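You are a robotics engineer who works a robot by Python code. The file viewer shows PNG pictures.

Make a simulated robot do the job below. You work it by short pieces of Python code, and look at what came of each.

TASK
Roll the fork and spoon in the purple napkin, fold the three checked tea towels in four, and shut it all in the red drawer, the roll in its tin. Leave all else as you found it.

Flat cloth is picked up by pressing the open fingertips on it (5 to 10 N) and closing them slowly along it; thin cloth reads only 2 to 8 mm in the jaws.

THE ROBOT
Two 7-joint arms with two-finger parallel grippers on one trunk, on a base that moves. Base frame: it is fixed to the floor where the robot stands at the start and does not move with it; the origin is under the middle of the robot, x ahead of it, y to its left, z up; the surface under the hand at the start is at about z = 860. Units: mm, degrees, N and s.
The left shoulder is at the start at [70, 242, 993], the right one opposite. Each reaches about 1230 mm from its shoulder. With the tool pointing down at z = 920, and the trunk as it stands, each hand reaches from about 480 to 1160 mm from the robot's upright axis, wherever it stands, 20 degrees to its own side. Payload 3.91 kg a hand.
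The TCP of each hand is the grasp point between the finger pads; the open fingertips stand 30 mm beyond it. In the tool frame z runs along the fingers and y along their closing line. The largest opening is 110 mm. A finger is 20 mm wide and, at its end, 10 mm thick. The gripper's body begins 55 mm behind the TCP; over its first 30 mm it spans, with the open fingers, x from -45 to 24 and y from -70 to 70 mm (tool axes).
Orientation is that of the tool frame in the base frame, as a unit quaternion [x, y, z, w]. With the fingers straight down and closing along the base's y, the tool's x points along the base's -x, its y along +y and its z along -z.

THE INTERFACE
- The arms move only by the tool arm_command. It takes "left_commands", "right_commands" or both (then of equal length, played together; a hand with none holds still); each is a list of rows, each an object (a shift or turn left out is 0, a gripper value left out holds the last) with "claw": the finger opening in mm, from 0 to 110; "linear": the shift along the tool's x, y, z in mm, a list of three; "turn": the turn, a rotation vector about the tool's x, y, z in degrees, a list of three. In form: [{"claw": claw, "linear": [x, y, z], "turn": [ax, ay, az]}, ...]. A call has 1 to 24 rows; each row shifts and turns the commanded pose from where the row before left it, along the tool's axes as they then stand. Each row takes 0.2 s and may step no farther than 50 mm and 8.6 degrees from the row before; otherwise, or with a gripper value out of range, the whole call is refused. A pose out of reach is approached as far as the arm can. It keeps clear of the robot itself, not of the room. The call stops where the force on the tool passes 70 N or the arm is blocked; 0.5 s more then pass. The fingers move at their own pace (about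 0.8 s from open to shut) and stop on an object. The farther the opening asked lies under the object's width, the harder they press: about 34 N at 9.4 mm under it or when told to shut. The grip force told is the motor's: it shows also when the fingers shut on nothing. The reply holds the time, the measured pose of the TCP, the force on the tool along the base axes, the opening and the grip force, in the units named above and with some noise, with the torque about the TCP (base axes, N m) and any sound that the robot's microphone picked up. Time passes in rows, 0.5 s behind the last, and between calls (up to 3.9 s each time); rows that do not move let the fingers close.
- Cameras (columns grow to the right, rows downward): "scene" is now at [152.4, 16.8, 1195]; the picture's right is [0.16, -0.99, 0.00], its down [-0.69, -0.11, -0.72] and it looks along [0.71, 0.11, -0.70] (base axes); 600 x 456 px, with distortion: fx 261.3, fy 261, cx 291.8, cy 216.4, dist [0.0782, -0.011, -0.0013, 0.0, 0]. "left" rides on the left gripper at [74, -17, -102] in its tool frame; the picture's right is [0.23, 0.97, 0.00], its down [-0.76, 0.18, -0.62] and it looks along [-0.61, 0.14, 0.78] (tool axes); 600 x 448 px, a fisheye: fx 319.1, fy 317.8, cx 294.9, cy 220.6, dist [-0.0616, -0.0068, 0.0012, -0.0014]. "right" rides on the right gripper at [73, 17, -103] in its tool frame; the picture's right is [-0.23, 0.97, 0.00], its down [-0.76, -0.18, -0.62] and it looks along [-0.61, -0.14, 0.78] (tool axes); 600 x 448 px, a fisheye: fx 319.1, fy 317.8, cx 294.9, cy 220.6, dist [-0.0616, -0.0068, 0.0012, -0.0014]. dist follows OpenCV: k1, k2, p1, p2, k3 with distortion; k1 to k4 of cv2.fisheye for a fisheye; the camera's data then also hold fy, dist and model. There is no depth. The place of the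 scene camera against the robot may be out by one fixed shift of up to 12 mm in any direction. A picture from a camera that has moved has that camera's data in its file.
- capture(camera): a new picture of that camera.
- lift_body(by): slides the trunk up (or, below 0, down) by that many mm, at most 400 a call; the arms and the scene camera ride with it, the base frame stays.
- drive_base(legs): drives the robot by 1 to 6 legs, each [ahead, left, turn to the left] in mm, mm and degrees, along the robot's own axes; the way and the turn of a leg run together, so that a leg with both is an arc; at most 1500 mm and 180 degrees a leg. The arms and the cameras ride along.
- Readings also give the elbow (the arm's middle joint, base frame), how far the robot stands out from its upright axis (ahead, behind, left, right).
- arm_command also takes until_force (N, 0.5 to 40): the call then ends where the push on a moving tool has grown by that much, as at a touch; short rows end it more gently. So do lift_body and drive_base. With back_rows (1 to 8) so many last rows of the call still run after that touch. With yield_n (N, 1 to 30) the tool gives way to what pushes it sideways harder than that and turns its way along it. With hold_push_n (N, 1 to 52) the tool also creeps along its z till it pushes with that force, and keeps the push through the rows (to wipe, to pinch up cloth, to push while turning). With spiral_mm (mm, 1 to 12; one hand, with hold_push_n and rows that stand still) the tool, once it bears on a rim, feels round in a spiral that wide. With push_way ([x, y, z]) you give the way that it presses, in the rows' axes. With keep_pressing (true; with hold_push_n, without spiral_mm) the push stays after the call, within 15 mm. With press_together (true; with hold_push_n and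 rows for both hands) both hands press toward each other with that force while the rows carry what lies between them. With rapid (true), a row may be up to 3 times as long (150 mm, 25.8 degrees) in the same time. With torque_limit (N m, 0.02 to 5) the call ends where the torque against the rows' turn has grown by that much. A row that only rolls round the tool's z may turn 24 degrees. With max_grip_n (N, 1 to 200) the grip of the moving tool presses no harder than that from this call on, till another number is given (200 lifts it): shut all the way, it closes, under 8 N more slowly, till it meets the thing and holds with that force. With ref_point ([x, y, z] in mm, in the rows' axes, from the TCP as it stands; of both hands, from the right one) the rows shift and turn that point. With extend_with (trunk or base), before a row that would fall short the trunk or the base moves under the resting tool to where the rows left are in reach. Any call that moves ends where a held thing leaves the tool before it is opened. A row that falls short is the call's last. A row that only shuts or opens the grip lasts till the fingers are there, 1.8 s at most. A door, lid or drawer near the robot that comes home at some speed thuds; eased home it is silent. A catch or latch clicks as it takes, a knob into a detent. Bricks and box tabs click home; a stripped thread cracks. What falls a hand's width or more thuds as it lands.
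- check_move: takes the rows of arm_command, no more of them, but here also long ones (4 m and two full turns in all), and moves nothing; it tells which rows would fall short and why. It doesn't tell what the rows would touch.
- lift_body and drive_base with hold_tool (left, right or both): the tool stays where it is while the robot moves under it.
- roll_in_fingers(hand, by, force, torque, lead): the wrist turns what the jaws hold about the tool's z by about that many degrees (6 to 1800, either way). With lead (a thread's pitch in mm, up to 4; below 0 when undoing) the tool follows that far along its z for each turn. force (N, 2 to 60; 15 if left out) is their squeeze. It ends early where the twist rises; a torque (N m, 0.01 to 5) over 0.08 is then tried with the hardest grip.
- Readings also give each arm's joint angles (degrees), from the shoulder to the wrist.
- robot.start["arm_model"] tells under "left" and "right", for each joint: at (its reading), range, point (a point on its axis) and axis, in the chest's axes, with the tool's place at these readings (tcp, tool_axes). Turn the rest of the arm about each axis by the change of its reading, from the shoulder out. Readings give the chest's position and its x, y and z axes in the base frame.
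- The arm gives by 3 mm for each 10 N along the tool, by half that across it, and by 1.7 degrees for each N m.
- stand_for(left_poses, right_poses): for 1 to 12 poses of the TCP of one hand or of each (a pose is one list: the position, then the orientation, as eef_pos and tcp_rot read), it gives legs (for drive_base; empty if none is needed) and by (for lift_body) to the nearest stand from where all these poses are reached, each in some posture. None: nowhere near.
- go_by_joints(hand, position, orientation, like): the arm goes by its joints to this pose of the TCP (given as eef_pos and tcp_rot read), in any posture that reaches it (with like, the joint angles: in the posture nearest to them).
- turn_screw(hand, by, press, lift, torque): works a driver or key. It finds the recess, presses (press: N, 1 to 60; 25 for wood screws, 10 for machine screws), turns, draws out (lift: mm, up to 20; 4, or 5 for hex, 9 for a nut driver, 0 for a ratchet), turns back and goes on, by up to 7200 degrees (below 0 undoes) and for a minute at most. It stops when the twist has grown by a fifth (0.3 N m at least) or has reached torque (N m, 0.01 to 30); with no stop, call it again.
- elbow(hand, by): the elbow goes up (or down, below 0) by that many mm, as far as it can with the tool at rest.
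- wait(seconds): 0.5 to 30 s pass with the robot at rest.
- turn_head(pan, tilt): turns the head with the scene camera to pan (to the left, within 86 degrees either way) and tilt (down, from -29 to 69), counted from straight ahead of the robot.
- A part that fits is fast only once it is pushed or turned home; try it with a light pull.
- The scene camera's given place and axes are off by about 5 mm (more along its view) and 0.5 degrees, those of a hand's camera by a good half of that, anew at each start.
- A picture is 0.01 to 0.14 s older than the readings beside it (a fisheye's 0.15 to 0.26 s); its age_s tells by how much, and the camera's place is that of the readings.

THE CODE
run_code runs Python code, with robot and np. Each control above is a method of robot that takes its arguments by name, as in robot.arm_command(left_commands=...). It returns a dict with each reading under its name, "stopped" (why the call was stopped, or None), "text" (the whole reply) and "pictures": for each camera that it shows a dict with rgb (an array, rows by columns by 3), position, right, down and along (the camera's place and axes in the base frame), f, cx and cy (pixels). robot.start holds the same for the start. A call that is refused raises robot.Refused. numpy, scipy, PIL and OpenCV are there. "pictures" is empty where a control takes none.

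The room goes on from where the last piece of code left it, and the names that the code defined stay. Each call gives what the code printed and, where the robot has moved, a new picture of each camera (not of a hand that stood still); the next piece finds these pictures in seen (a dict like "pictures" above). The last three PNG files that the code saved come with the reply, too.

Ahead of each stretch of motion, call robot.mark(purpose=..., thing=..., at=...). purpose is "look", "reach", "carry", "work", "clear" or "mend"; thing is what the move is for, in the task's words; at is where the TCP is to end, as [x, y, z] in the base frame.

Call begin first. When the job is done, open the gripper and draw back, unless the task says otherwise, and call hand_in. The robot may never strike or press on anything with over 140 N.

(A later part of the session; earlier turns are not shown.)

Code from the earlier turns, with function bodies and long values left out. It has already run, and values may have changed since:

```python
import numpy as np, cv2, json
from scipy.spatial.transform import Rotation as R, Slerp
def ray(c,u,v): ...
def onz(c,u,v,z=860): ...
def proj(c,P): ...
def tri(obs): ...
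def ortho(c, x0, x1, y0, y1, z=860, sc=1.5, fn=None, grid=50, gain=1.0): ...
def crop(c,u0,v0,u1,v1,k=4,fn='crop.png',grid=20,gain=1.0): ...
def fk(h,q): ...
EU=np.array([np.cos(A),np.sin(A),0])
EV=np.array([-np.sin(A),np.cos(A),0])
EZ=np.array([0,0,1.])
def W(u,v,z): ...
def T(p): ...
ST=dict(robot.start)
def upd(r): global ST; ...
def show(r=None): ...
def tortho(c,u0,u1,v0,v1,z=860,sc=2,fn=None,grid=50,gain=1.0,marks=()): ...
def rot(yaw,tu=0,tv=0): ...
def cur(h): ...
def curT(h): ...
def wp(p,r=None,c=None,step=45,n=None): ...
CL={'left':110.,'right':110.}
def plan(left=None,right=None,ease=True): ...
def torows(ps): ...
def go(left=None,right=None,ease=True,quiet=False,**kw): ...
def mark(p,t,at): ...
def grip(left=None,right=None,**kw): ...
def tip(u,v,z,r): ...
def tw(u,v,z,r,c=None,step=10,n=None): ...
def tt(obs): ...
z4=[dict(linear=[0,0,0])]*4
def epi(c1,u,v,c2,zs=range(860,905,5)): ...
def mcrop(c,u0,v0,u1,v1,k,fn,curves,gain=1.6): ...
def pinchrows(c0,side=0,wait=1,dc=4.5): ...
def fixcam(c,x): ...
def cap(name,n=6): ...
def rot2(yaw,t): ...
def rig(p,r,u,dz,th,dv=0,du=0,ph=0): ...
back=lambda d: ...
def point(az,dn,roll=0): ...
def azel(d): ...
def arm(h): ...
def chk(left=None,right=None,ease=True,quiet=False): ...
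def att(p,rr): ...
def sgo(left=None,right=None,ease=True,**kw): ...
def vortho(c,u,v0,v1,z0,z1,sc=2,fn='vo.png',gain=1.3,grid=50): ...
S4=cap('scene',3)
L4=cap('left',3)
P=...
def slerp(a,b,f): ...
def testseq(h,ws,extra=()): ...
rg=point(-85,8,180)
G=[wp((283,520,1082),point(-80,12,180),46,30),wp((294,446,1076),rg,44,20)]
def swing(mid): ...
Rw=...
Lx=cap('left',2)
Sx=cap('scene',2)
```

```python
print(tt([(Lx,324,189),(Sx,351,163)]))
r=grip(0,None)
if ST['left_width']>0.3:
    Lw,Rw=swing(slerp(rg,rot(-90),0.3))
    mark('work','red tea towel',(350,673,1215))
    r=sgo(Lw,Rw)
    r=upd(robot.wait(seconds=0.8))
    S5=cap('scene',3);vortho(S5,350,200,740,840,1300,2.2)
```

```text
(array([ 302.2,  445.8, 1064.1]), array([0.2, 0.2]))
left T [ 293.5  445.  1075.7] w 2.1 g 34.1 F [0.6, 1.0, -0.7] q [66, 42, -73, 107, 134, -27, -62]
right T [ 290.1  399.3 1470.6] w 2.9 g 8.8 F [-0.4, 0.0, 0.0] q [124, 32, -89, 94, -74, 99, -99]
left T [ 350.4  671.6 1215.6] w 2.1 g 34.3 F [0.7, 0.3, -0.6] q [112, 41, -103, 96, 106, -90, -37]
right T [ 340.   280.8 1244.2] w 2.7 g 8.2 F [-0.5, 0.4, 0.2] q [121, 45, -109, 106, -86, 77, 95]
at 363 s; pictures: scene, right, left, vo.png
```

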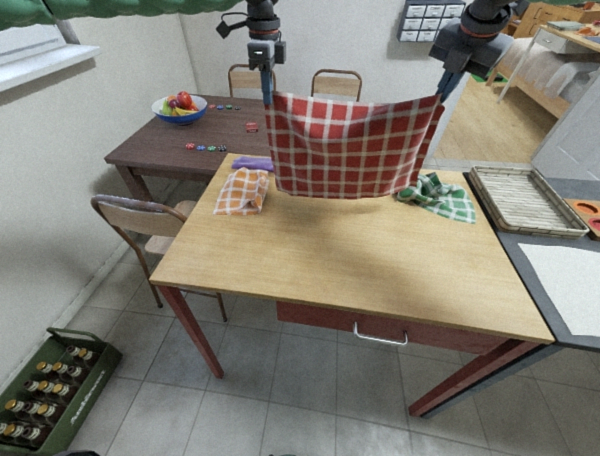

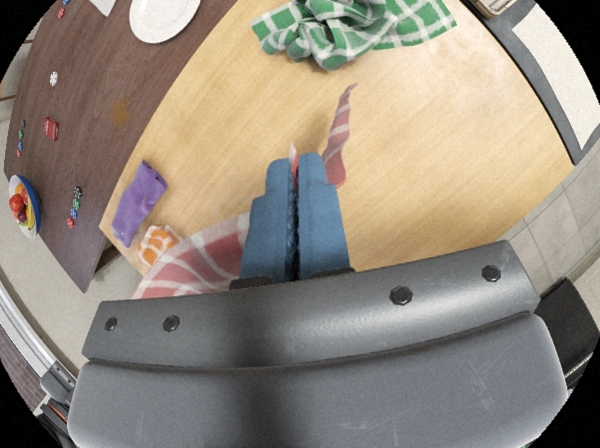

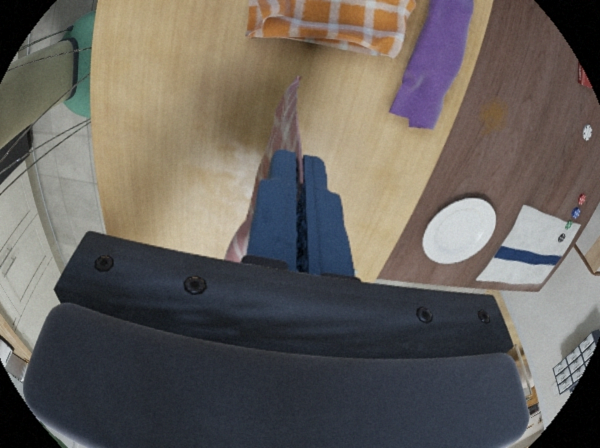

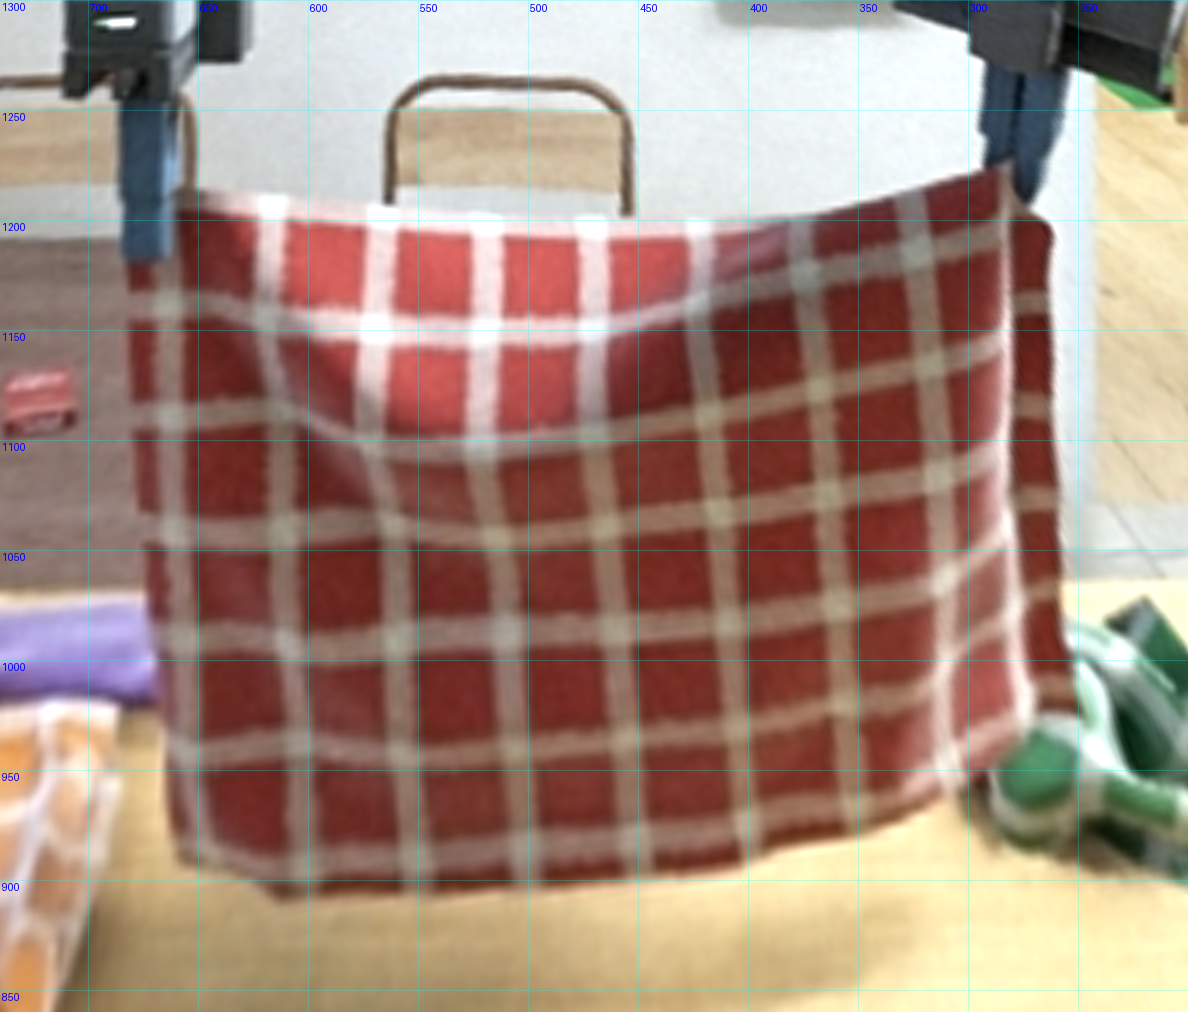

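```python
ks=[((356,672,1155),(358,270,1145),0,-22),((322,672,1105),(328,268,1085),-3,-22),((235,672,1020),(246,268,1000),-5,-20),((148,672,978),(163,268,959),-4,-14),((62,672,975),(78,268,955),0,-8)]
Lw=[tw(*a,rot(-90,t),None,26) for a,b,t,t2 in ks];Rw=[tw(*b,rot(-218,t2),None,26) for a,b,t,t2 in ks]
mark('work','red tea towel',(62,672,1005))
r=sgo(Lw,Rw)
S6=cap('scene',4);L6=cap('left',3);R6=cap('right',3);tortho(S6,60,400,190,760,862,2.2,'o.png')
```

```text
left T [  62.1  673.3 1004.5] w 2.1 g 34.0 F [0.9, 0.2, -0.7] q [104, 56, -112, 137, 87, -77, -10]
right T [ 74.3 269.6 983.8] w 2.7 g 8.1 F [-0.2, 0.4, 0.2] q [109, 55, -121, 138, -103, 71, 122]
at 368 s; pictures: scene, right, left, o.png
```

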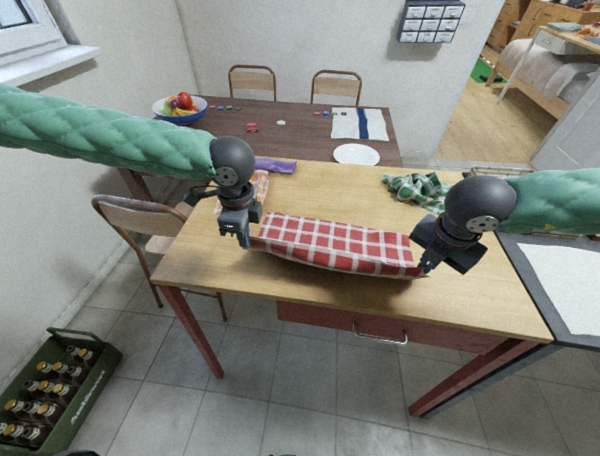

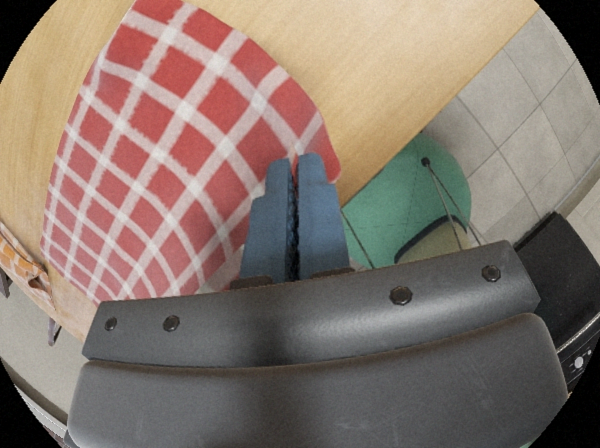

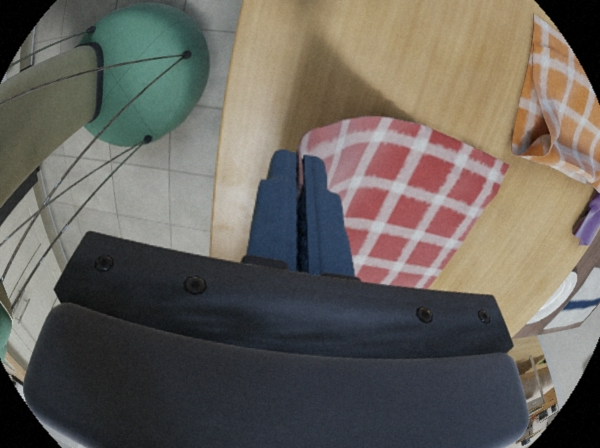

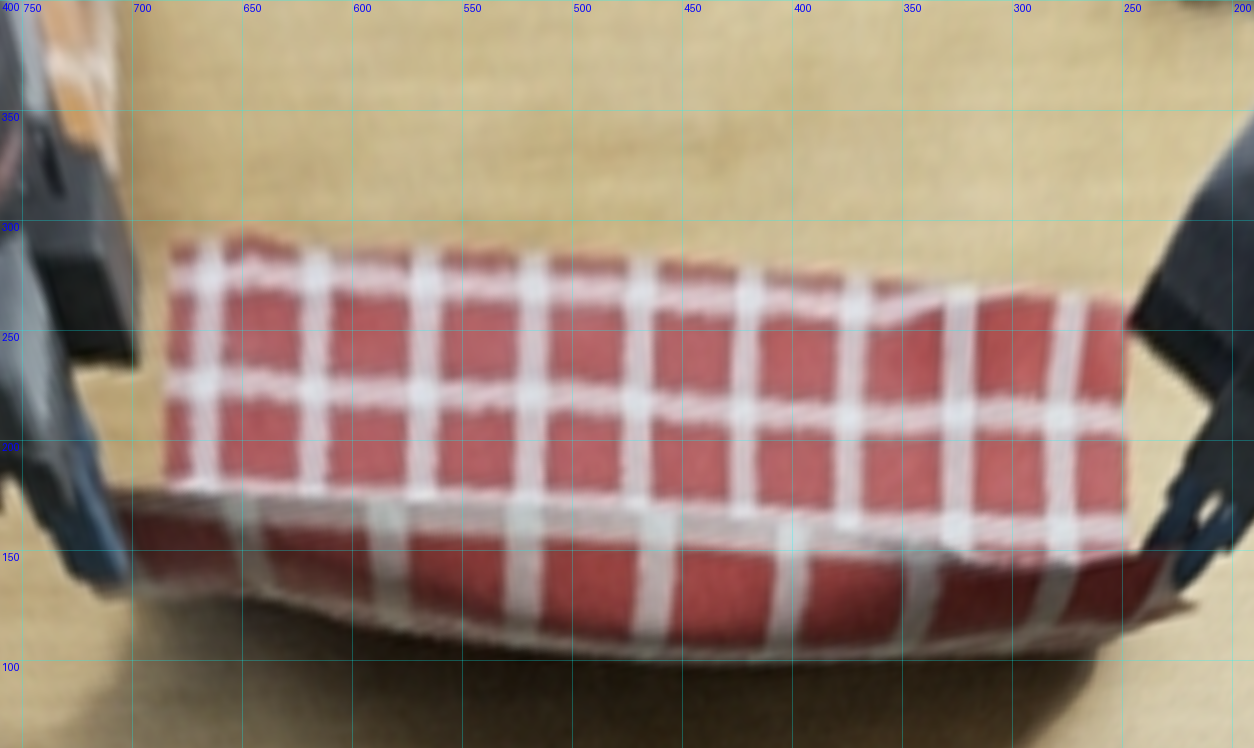

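```python
ks=[((150,671,984),(142,267,972),8,0),((205,670,930),(191,265,924),22,4),((242,670,893),(232,264,888),38,6),((257,670,877),(255,264,872),47,6)]
Lw=[tw(*a,rot(-90,t),None,20) for a,b,t,t2 in ks];Rw=[tw(*b,rot(-225,t2,-t2),None,20) for a,b,t,t2 in ks]
mark('work','red tea towel',(279,670,897))
r=sgo(Lw,Rw)
S6=cap('scene',4);L6=cap('left',3);R6=cap('right',3);tortho(S6,60,400,190,760,864,2.2,'o.png');crop(R6,100,0,500,290,3,'r.png');crop(L6,100,0,500,290,3,'l.png')
```

```text
left T [280.1 668.8 897.4] w 2.1 g 33.7 F [0.8, -0.3, -1.1] q [89, 34, -112, 83, 126, -101, -45]
right T [258.9 260.5 901.7] w 2.7 g 7.9 F [-0.4, 0.2, 1.1] q [98, 47, -117, 107, -82, 66, 100]
at 373 s; pictures: scene, right, left, o.png, r.png, l.png
```

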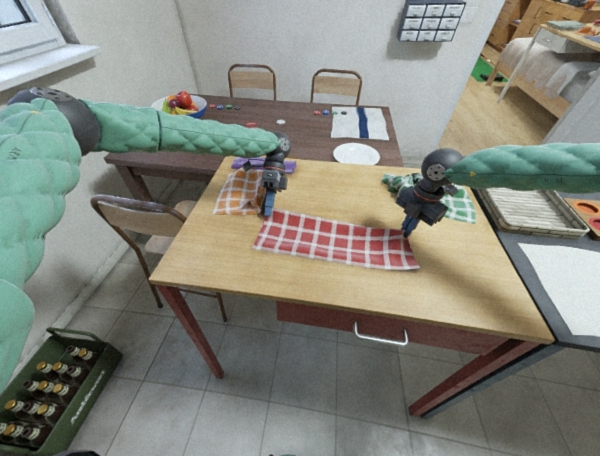

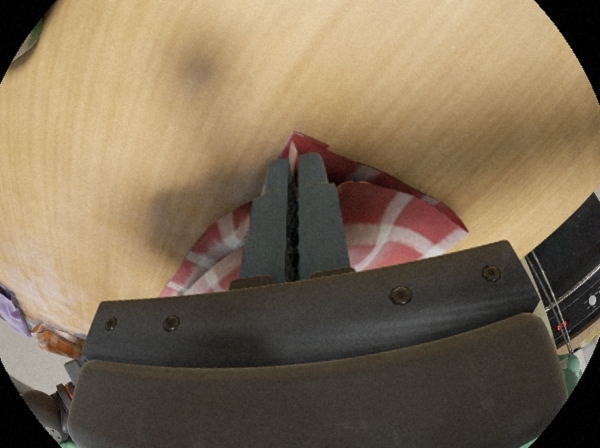

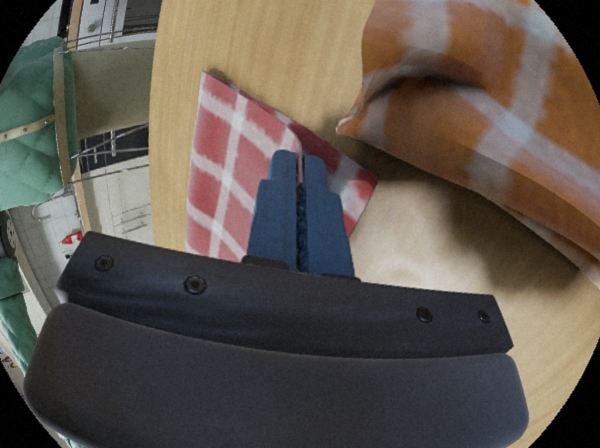

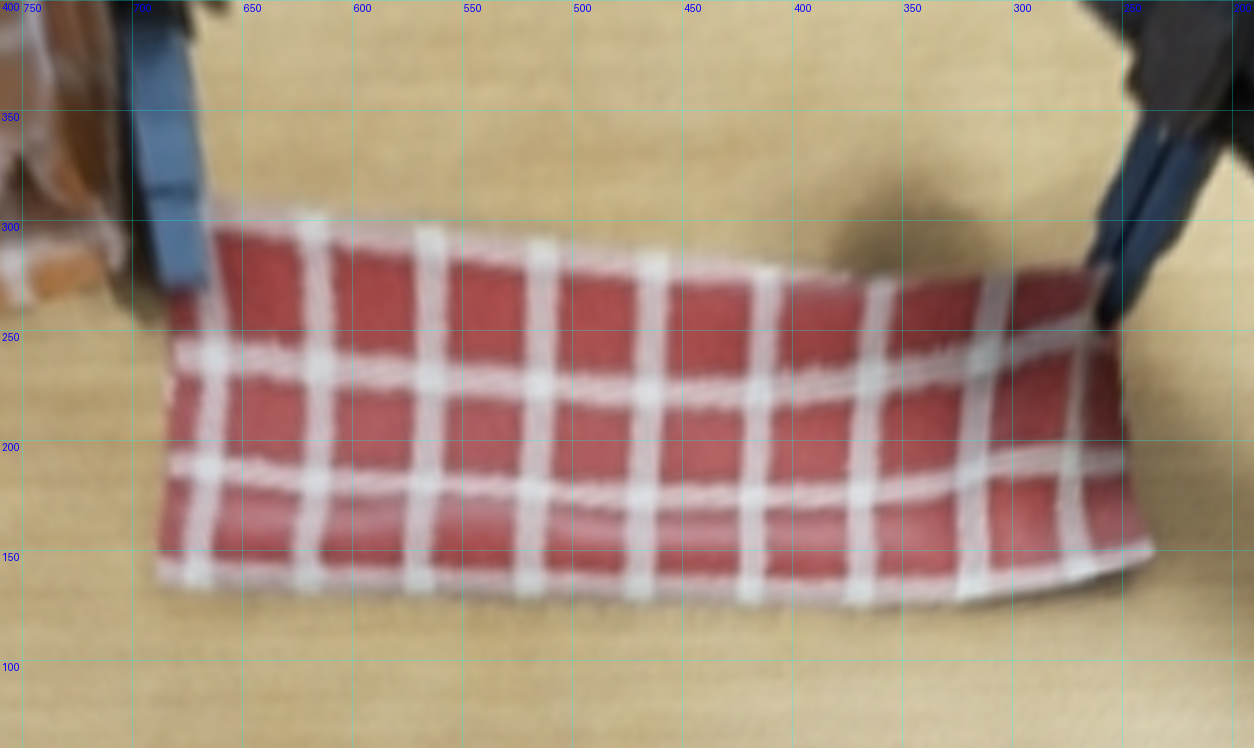

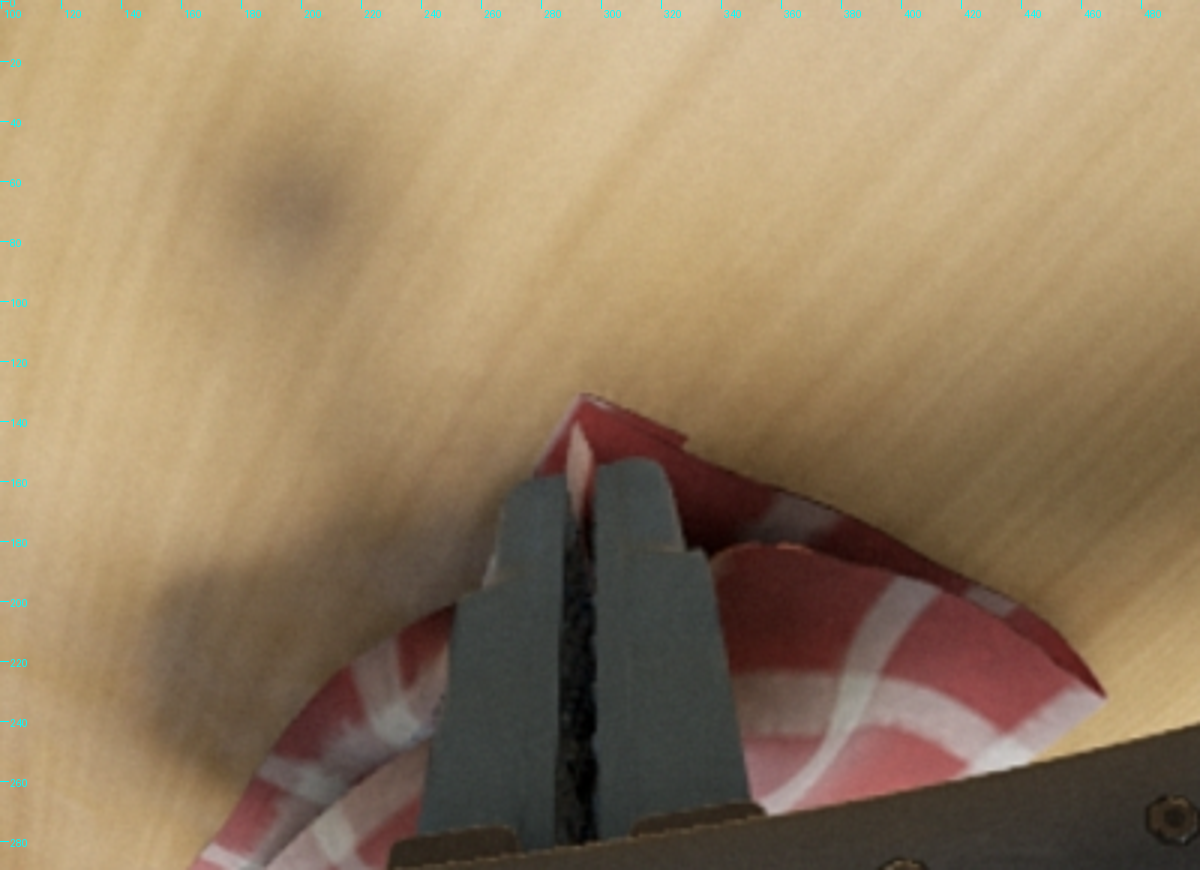

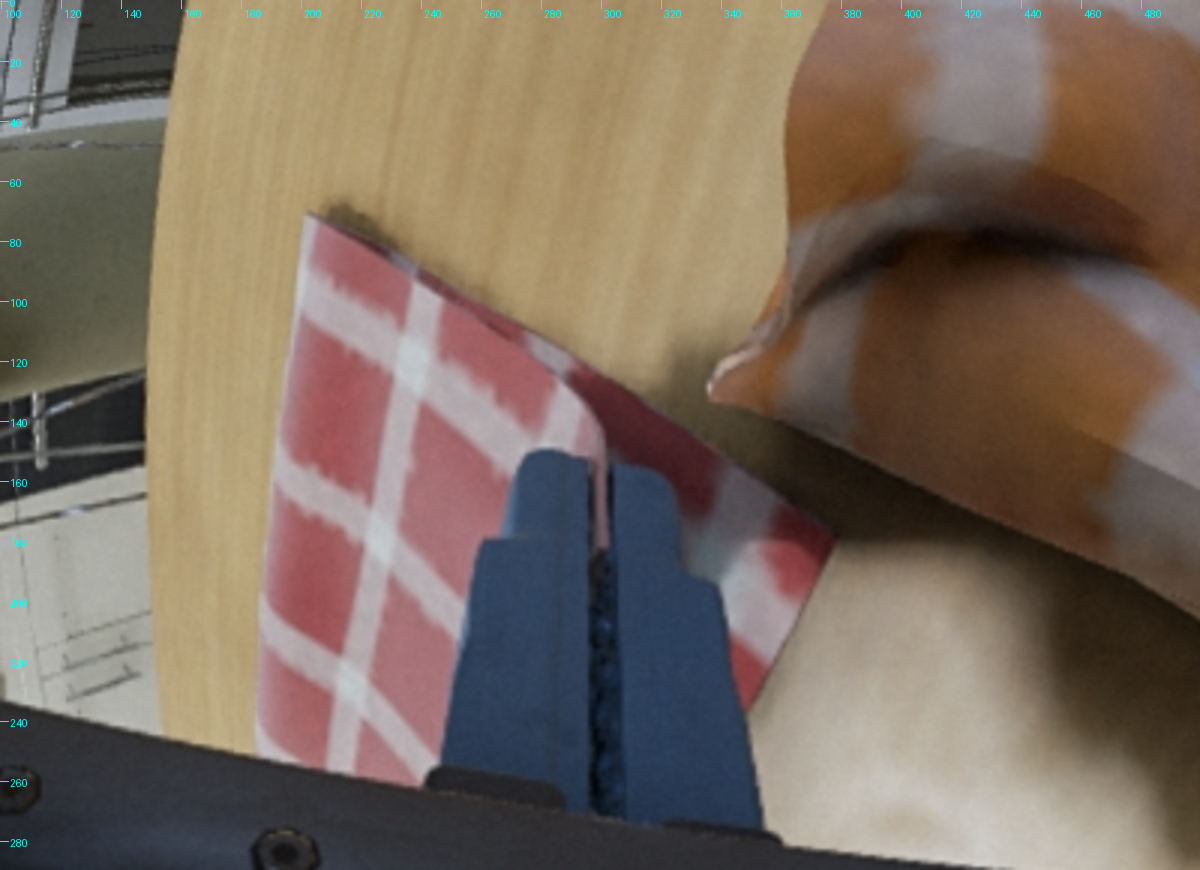

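```python
pL,rL=cur('left');pR,rR=cur('right');yL=rL.apply([0,1.,0]);zL=rL.apply([0,0,1.])
pL2=pL-yL*11
mark('clear','red tea towel',(215,470,1020))
Lw=[wp(T(pL2),rL,26,n=3),wp(T(pL2),rL,28,n=1),wp(T(pL2-zL*30+EU*12),rL,36,n=3),wp((280,600,1010),rot(-55,15),66,n=6),wp((190,480,1020),rot(0),96,n=6)]
Rw=[wp(T(pR+EZ*3),rR,34,n=3),wp(T(pR+EZ*6),rR,42,n=1),wp(T(pR+EZ*55+(EU-EV)*8),rR,46,n=3),wp((350,200,1030),rot(-180),56,n=6),wp((440,160,1060),rot(-135),60,n=6)]
r=sgo(Lw,Rw,ease=False)
S9=cap('scene',6);R9=cap('right',8);L9=cap('left',3);tortho(L9,80,340,210,720,864,2.6,'o.png',gain=1.15);tortho(S9,80,340,210,720,864,2.6,'o2.png');crop(R9,100,0,520,290,3,'r.png',grid=10)
```

```text
left T [ 188.9  480.8 1019.8] w 96.0 g 0.0 F [0.6, 0.5, -0.5] q [113, 26, -120, 116, 101, -64, 81]
right T [ 440.   160.5 1060.1] w 60.6 g 0.1 F [-0.3, 0.2, 0.1] q [104, 43, -109, 84, -79, 81, -7]
at 379 s; pictures: scene, right, left, o.png, o2.png, r.png
```

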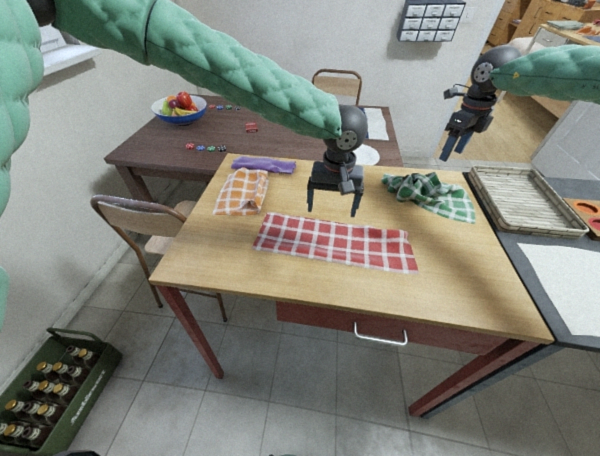

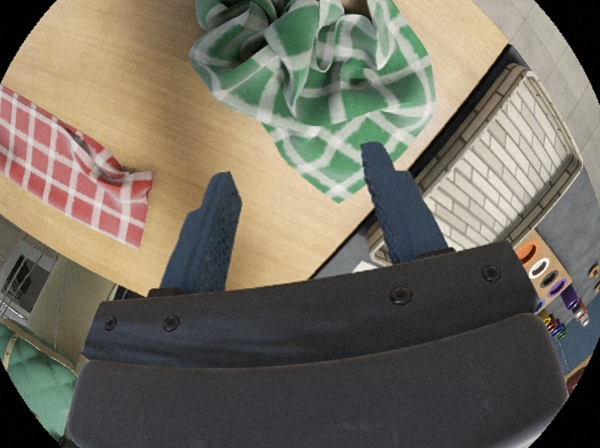

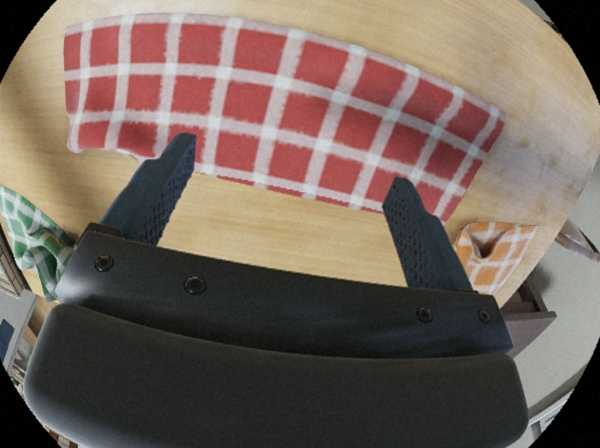

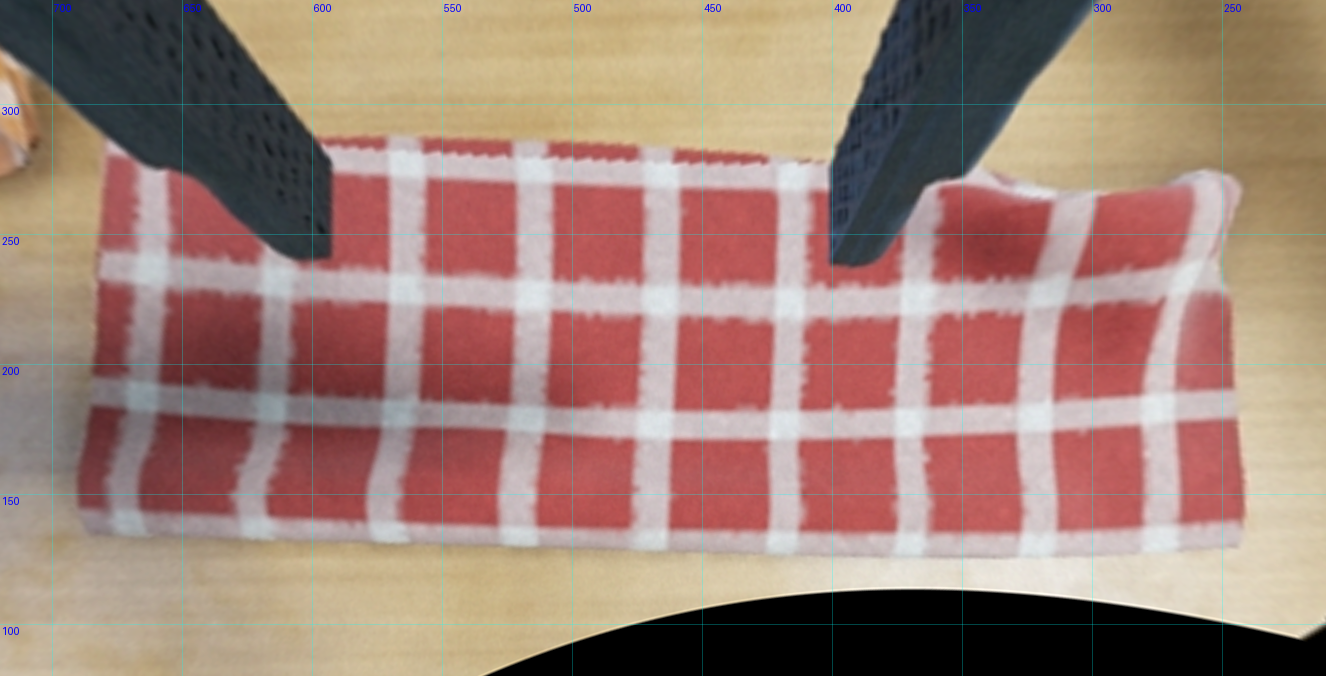

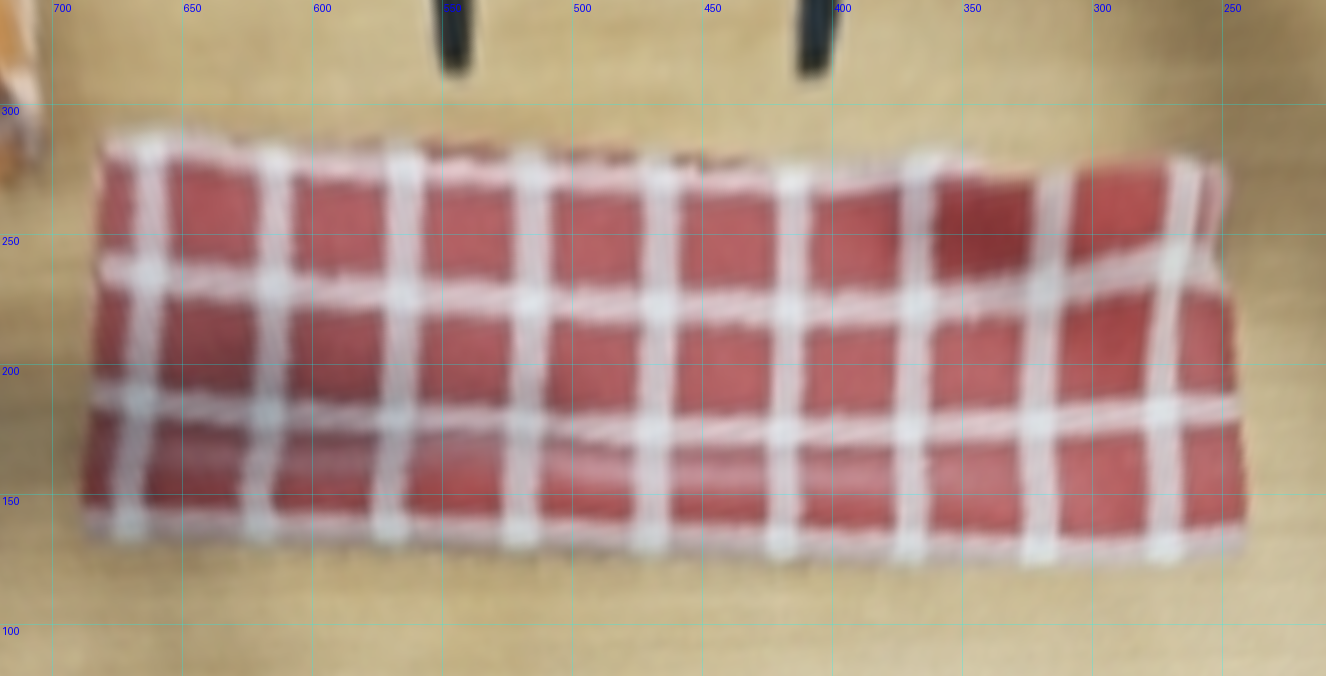

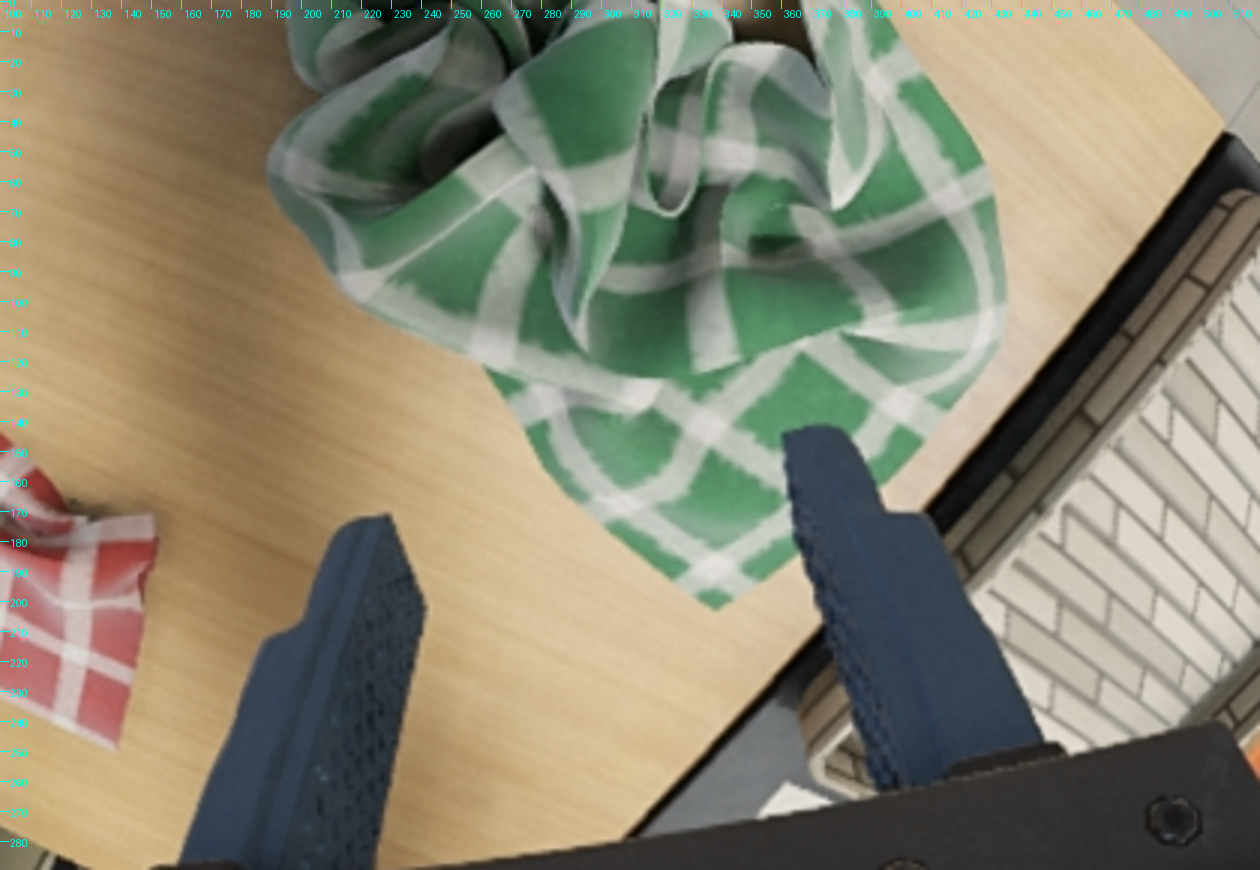

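```python
mark('reach','red tea towel',(205,465,893))
r=sgo([wp((205,465,930),rot(-2),92,30),wp((205,465,893.5),rot(-2),92,15)],None,quiet=True)
r=upd(robot.arm_command(left_commands=z4[:3]+pinchrows(92,0,0,6.5),hold_push_n=8));CL['left']=0.;show(r)
S9=cap('scene',3);L9=cap('left',2);tortho(S9,80,340,210,720,864,2.6,'o2.png');crop(L9,100,0,500,290,3,'l.png',gain=1.2)
```

```text
left T [205.2 463.6 892. ] w 8.6 g 33.8 F [1.3, -1.3, 8.1] q [104, 22, -124, 110, 92, -58, 82]
right T [ 439.7  160.3 1060.3] w 60.6 g 0.0 F [-0.4, 0.1, 0.3] q [104, 43, -109, 83, -79, 81, -7]
at 387 s; pictures: scene, left, o2.png, l.png
```

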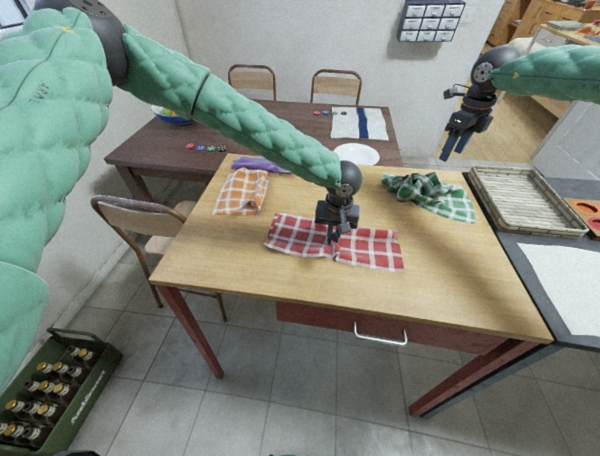

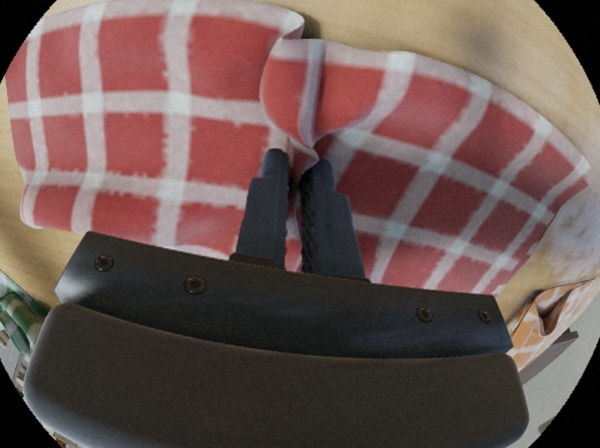

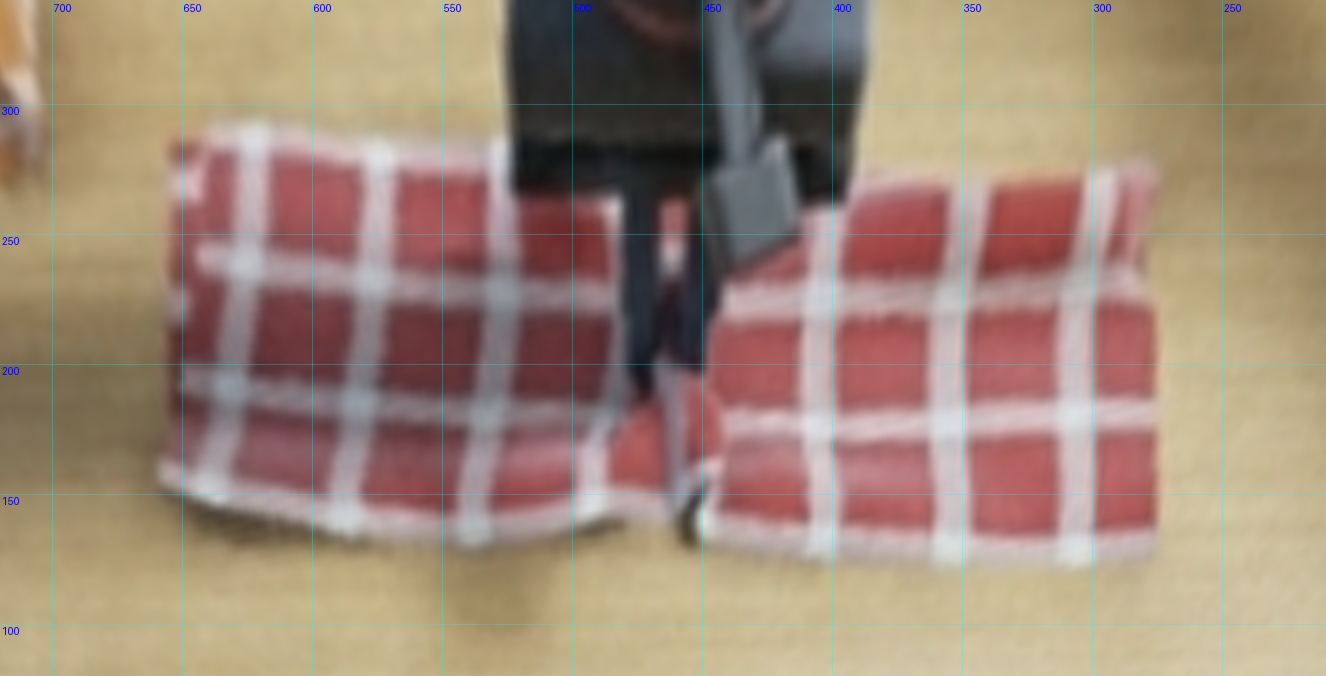

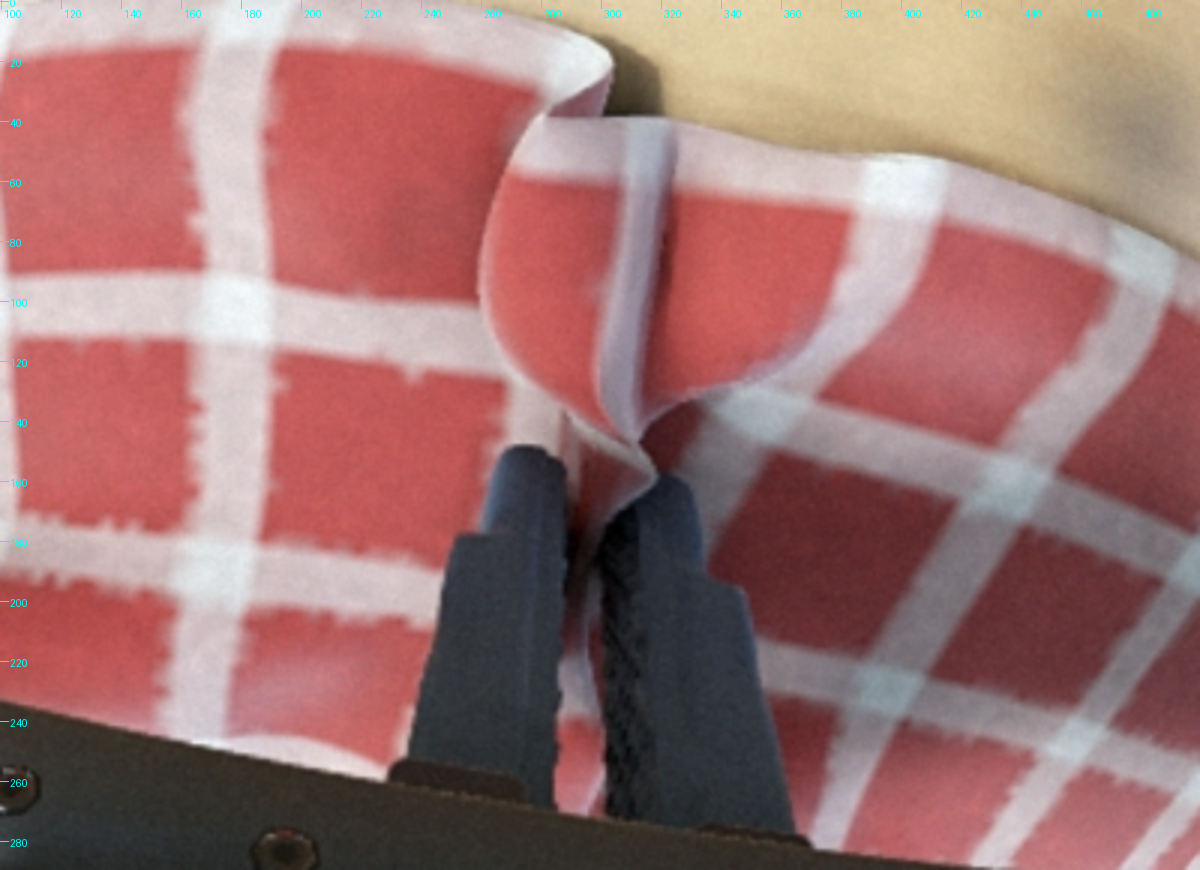

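```python
mark('work','red tea towel',(135,640,1125))
r=sgo([wp((205,465,935),rot(-2),None,14),wp((195,480,1110),rot(0),None,35),wp((135,640,1128),rot(0),None,30)],None)
S9=cap('scene',3);L9=cap('left',2);crop(S9,190,110,320,270,7,'s.png',grid=10,gain=1.2);crop(L9,170,0,430,280,4,'l.png',gain=1.2)
```

```text
left T [ 135.6  641.6 1125.6] w 6.7 g 29.1 F [0.6, 0.2, -1.1] q [124, 47, -119, 127, 106, -74, 72]
right T [ 439.9  160.9 1060.3] w 60.6 g 0.1 F [-0.1, -0.1, 0.0] q [103, 43, -109, 83, -79, 81, -7]
at 394 s; pictures: scene, left, s.png, l.png
```

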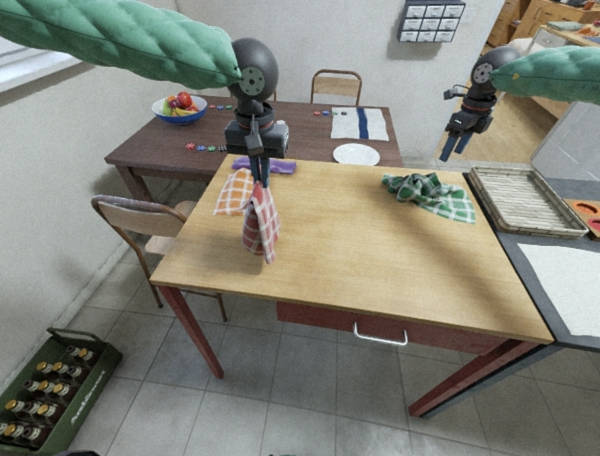

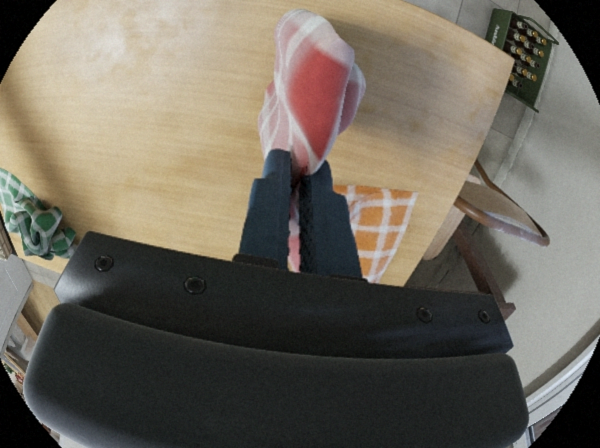

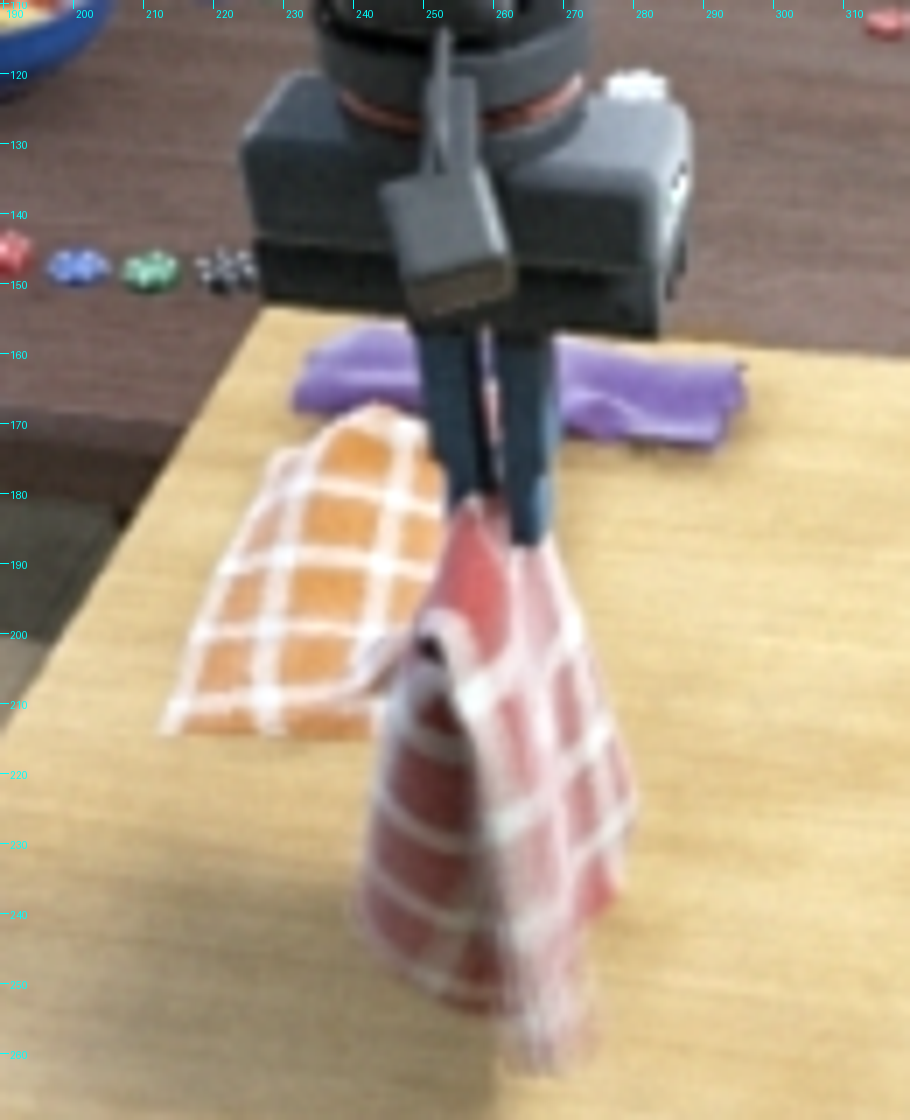

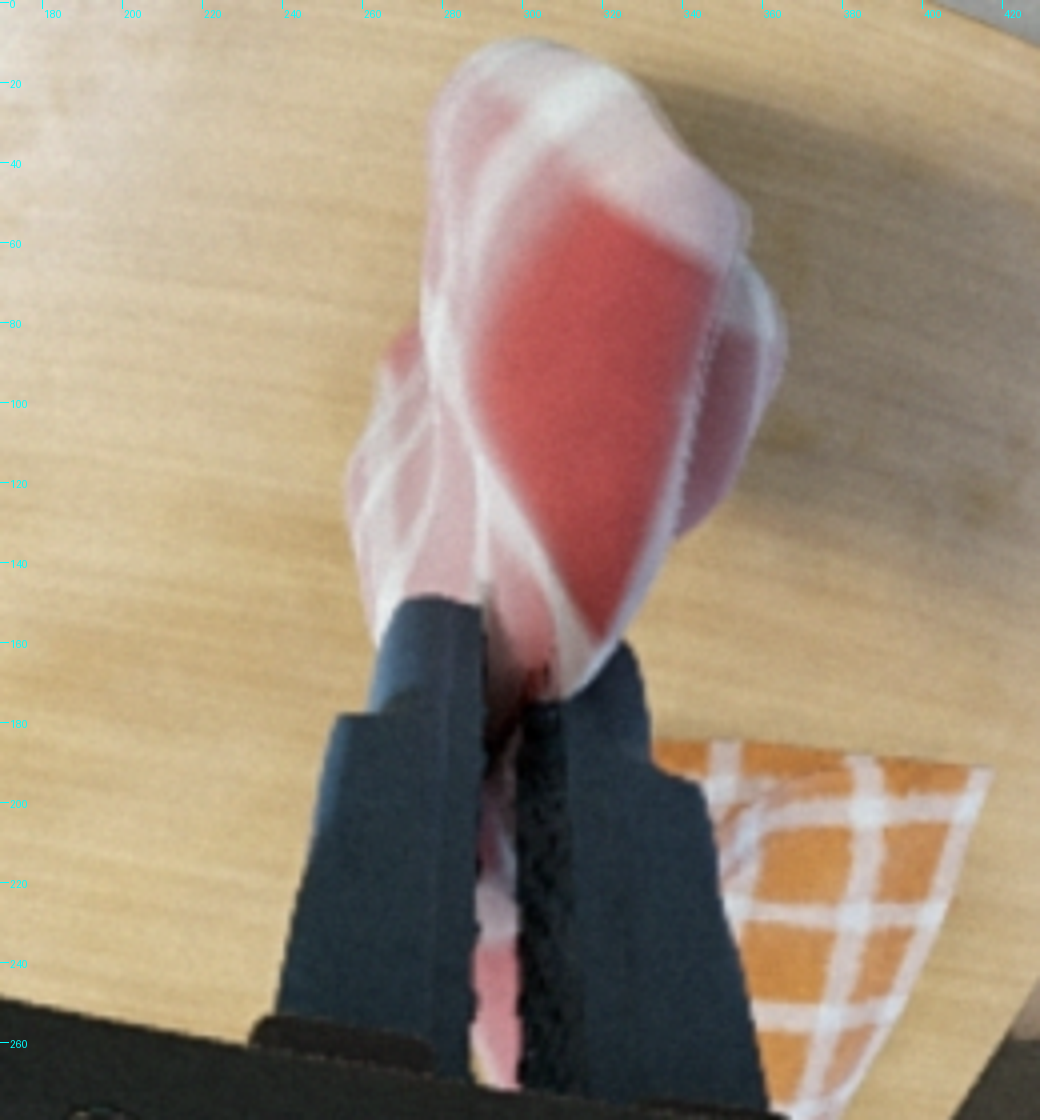

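```python
ks=[((135,650,1050),0),((135,703,985),5),((135,768,930),12),((135,828,897),20),((135,866,879),25)]
mark('work','red tea towel',(135,879,906))
r=sgo([tw(*a,rot(0,0,t),None,24) for a,t in ks],None)
S9=cap('scene',4);L9=cap('left',2);crop(S9,150,190,290,290,8,'s.png',grid=10);crop(L9,30,0,450,290,3,'l.png',gain=1.2)
```

```text
left T [135.8 878.5 906.7] w 4.6 g 21.6 F [0.5, 0.4, -0.4] q [102, 78, -123, 119, 104, -55, 31]
right T [ 439.8  162.5 1060.8] w 60.6 g 0.1 F [-0.3, -0.1, -0.1] q [103, 43, -109, 83, -79, 81, -7]
at 398 s; pictures: scene, left, s.png, l.png
```

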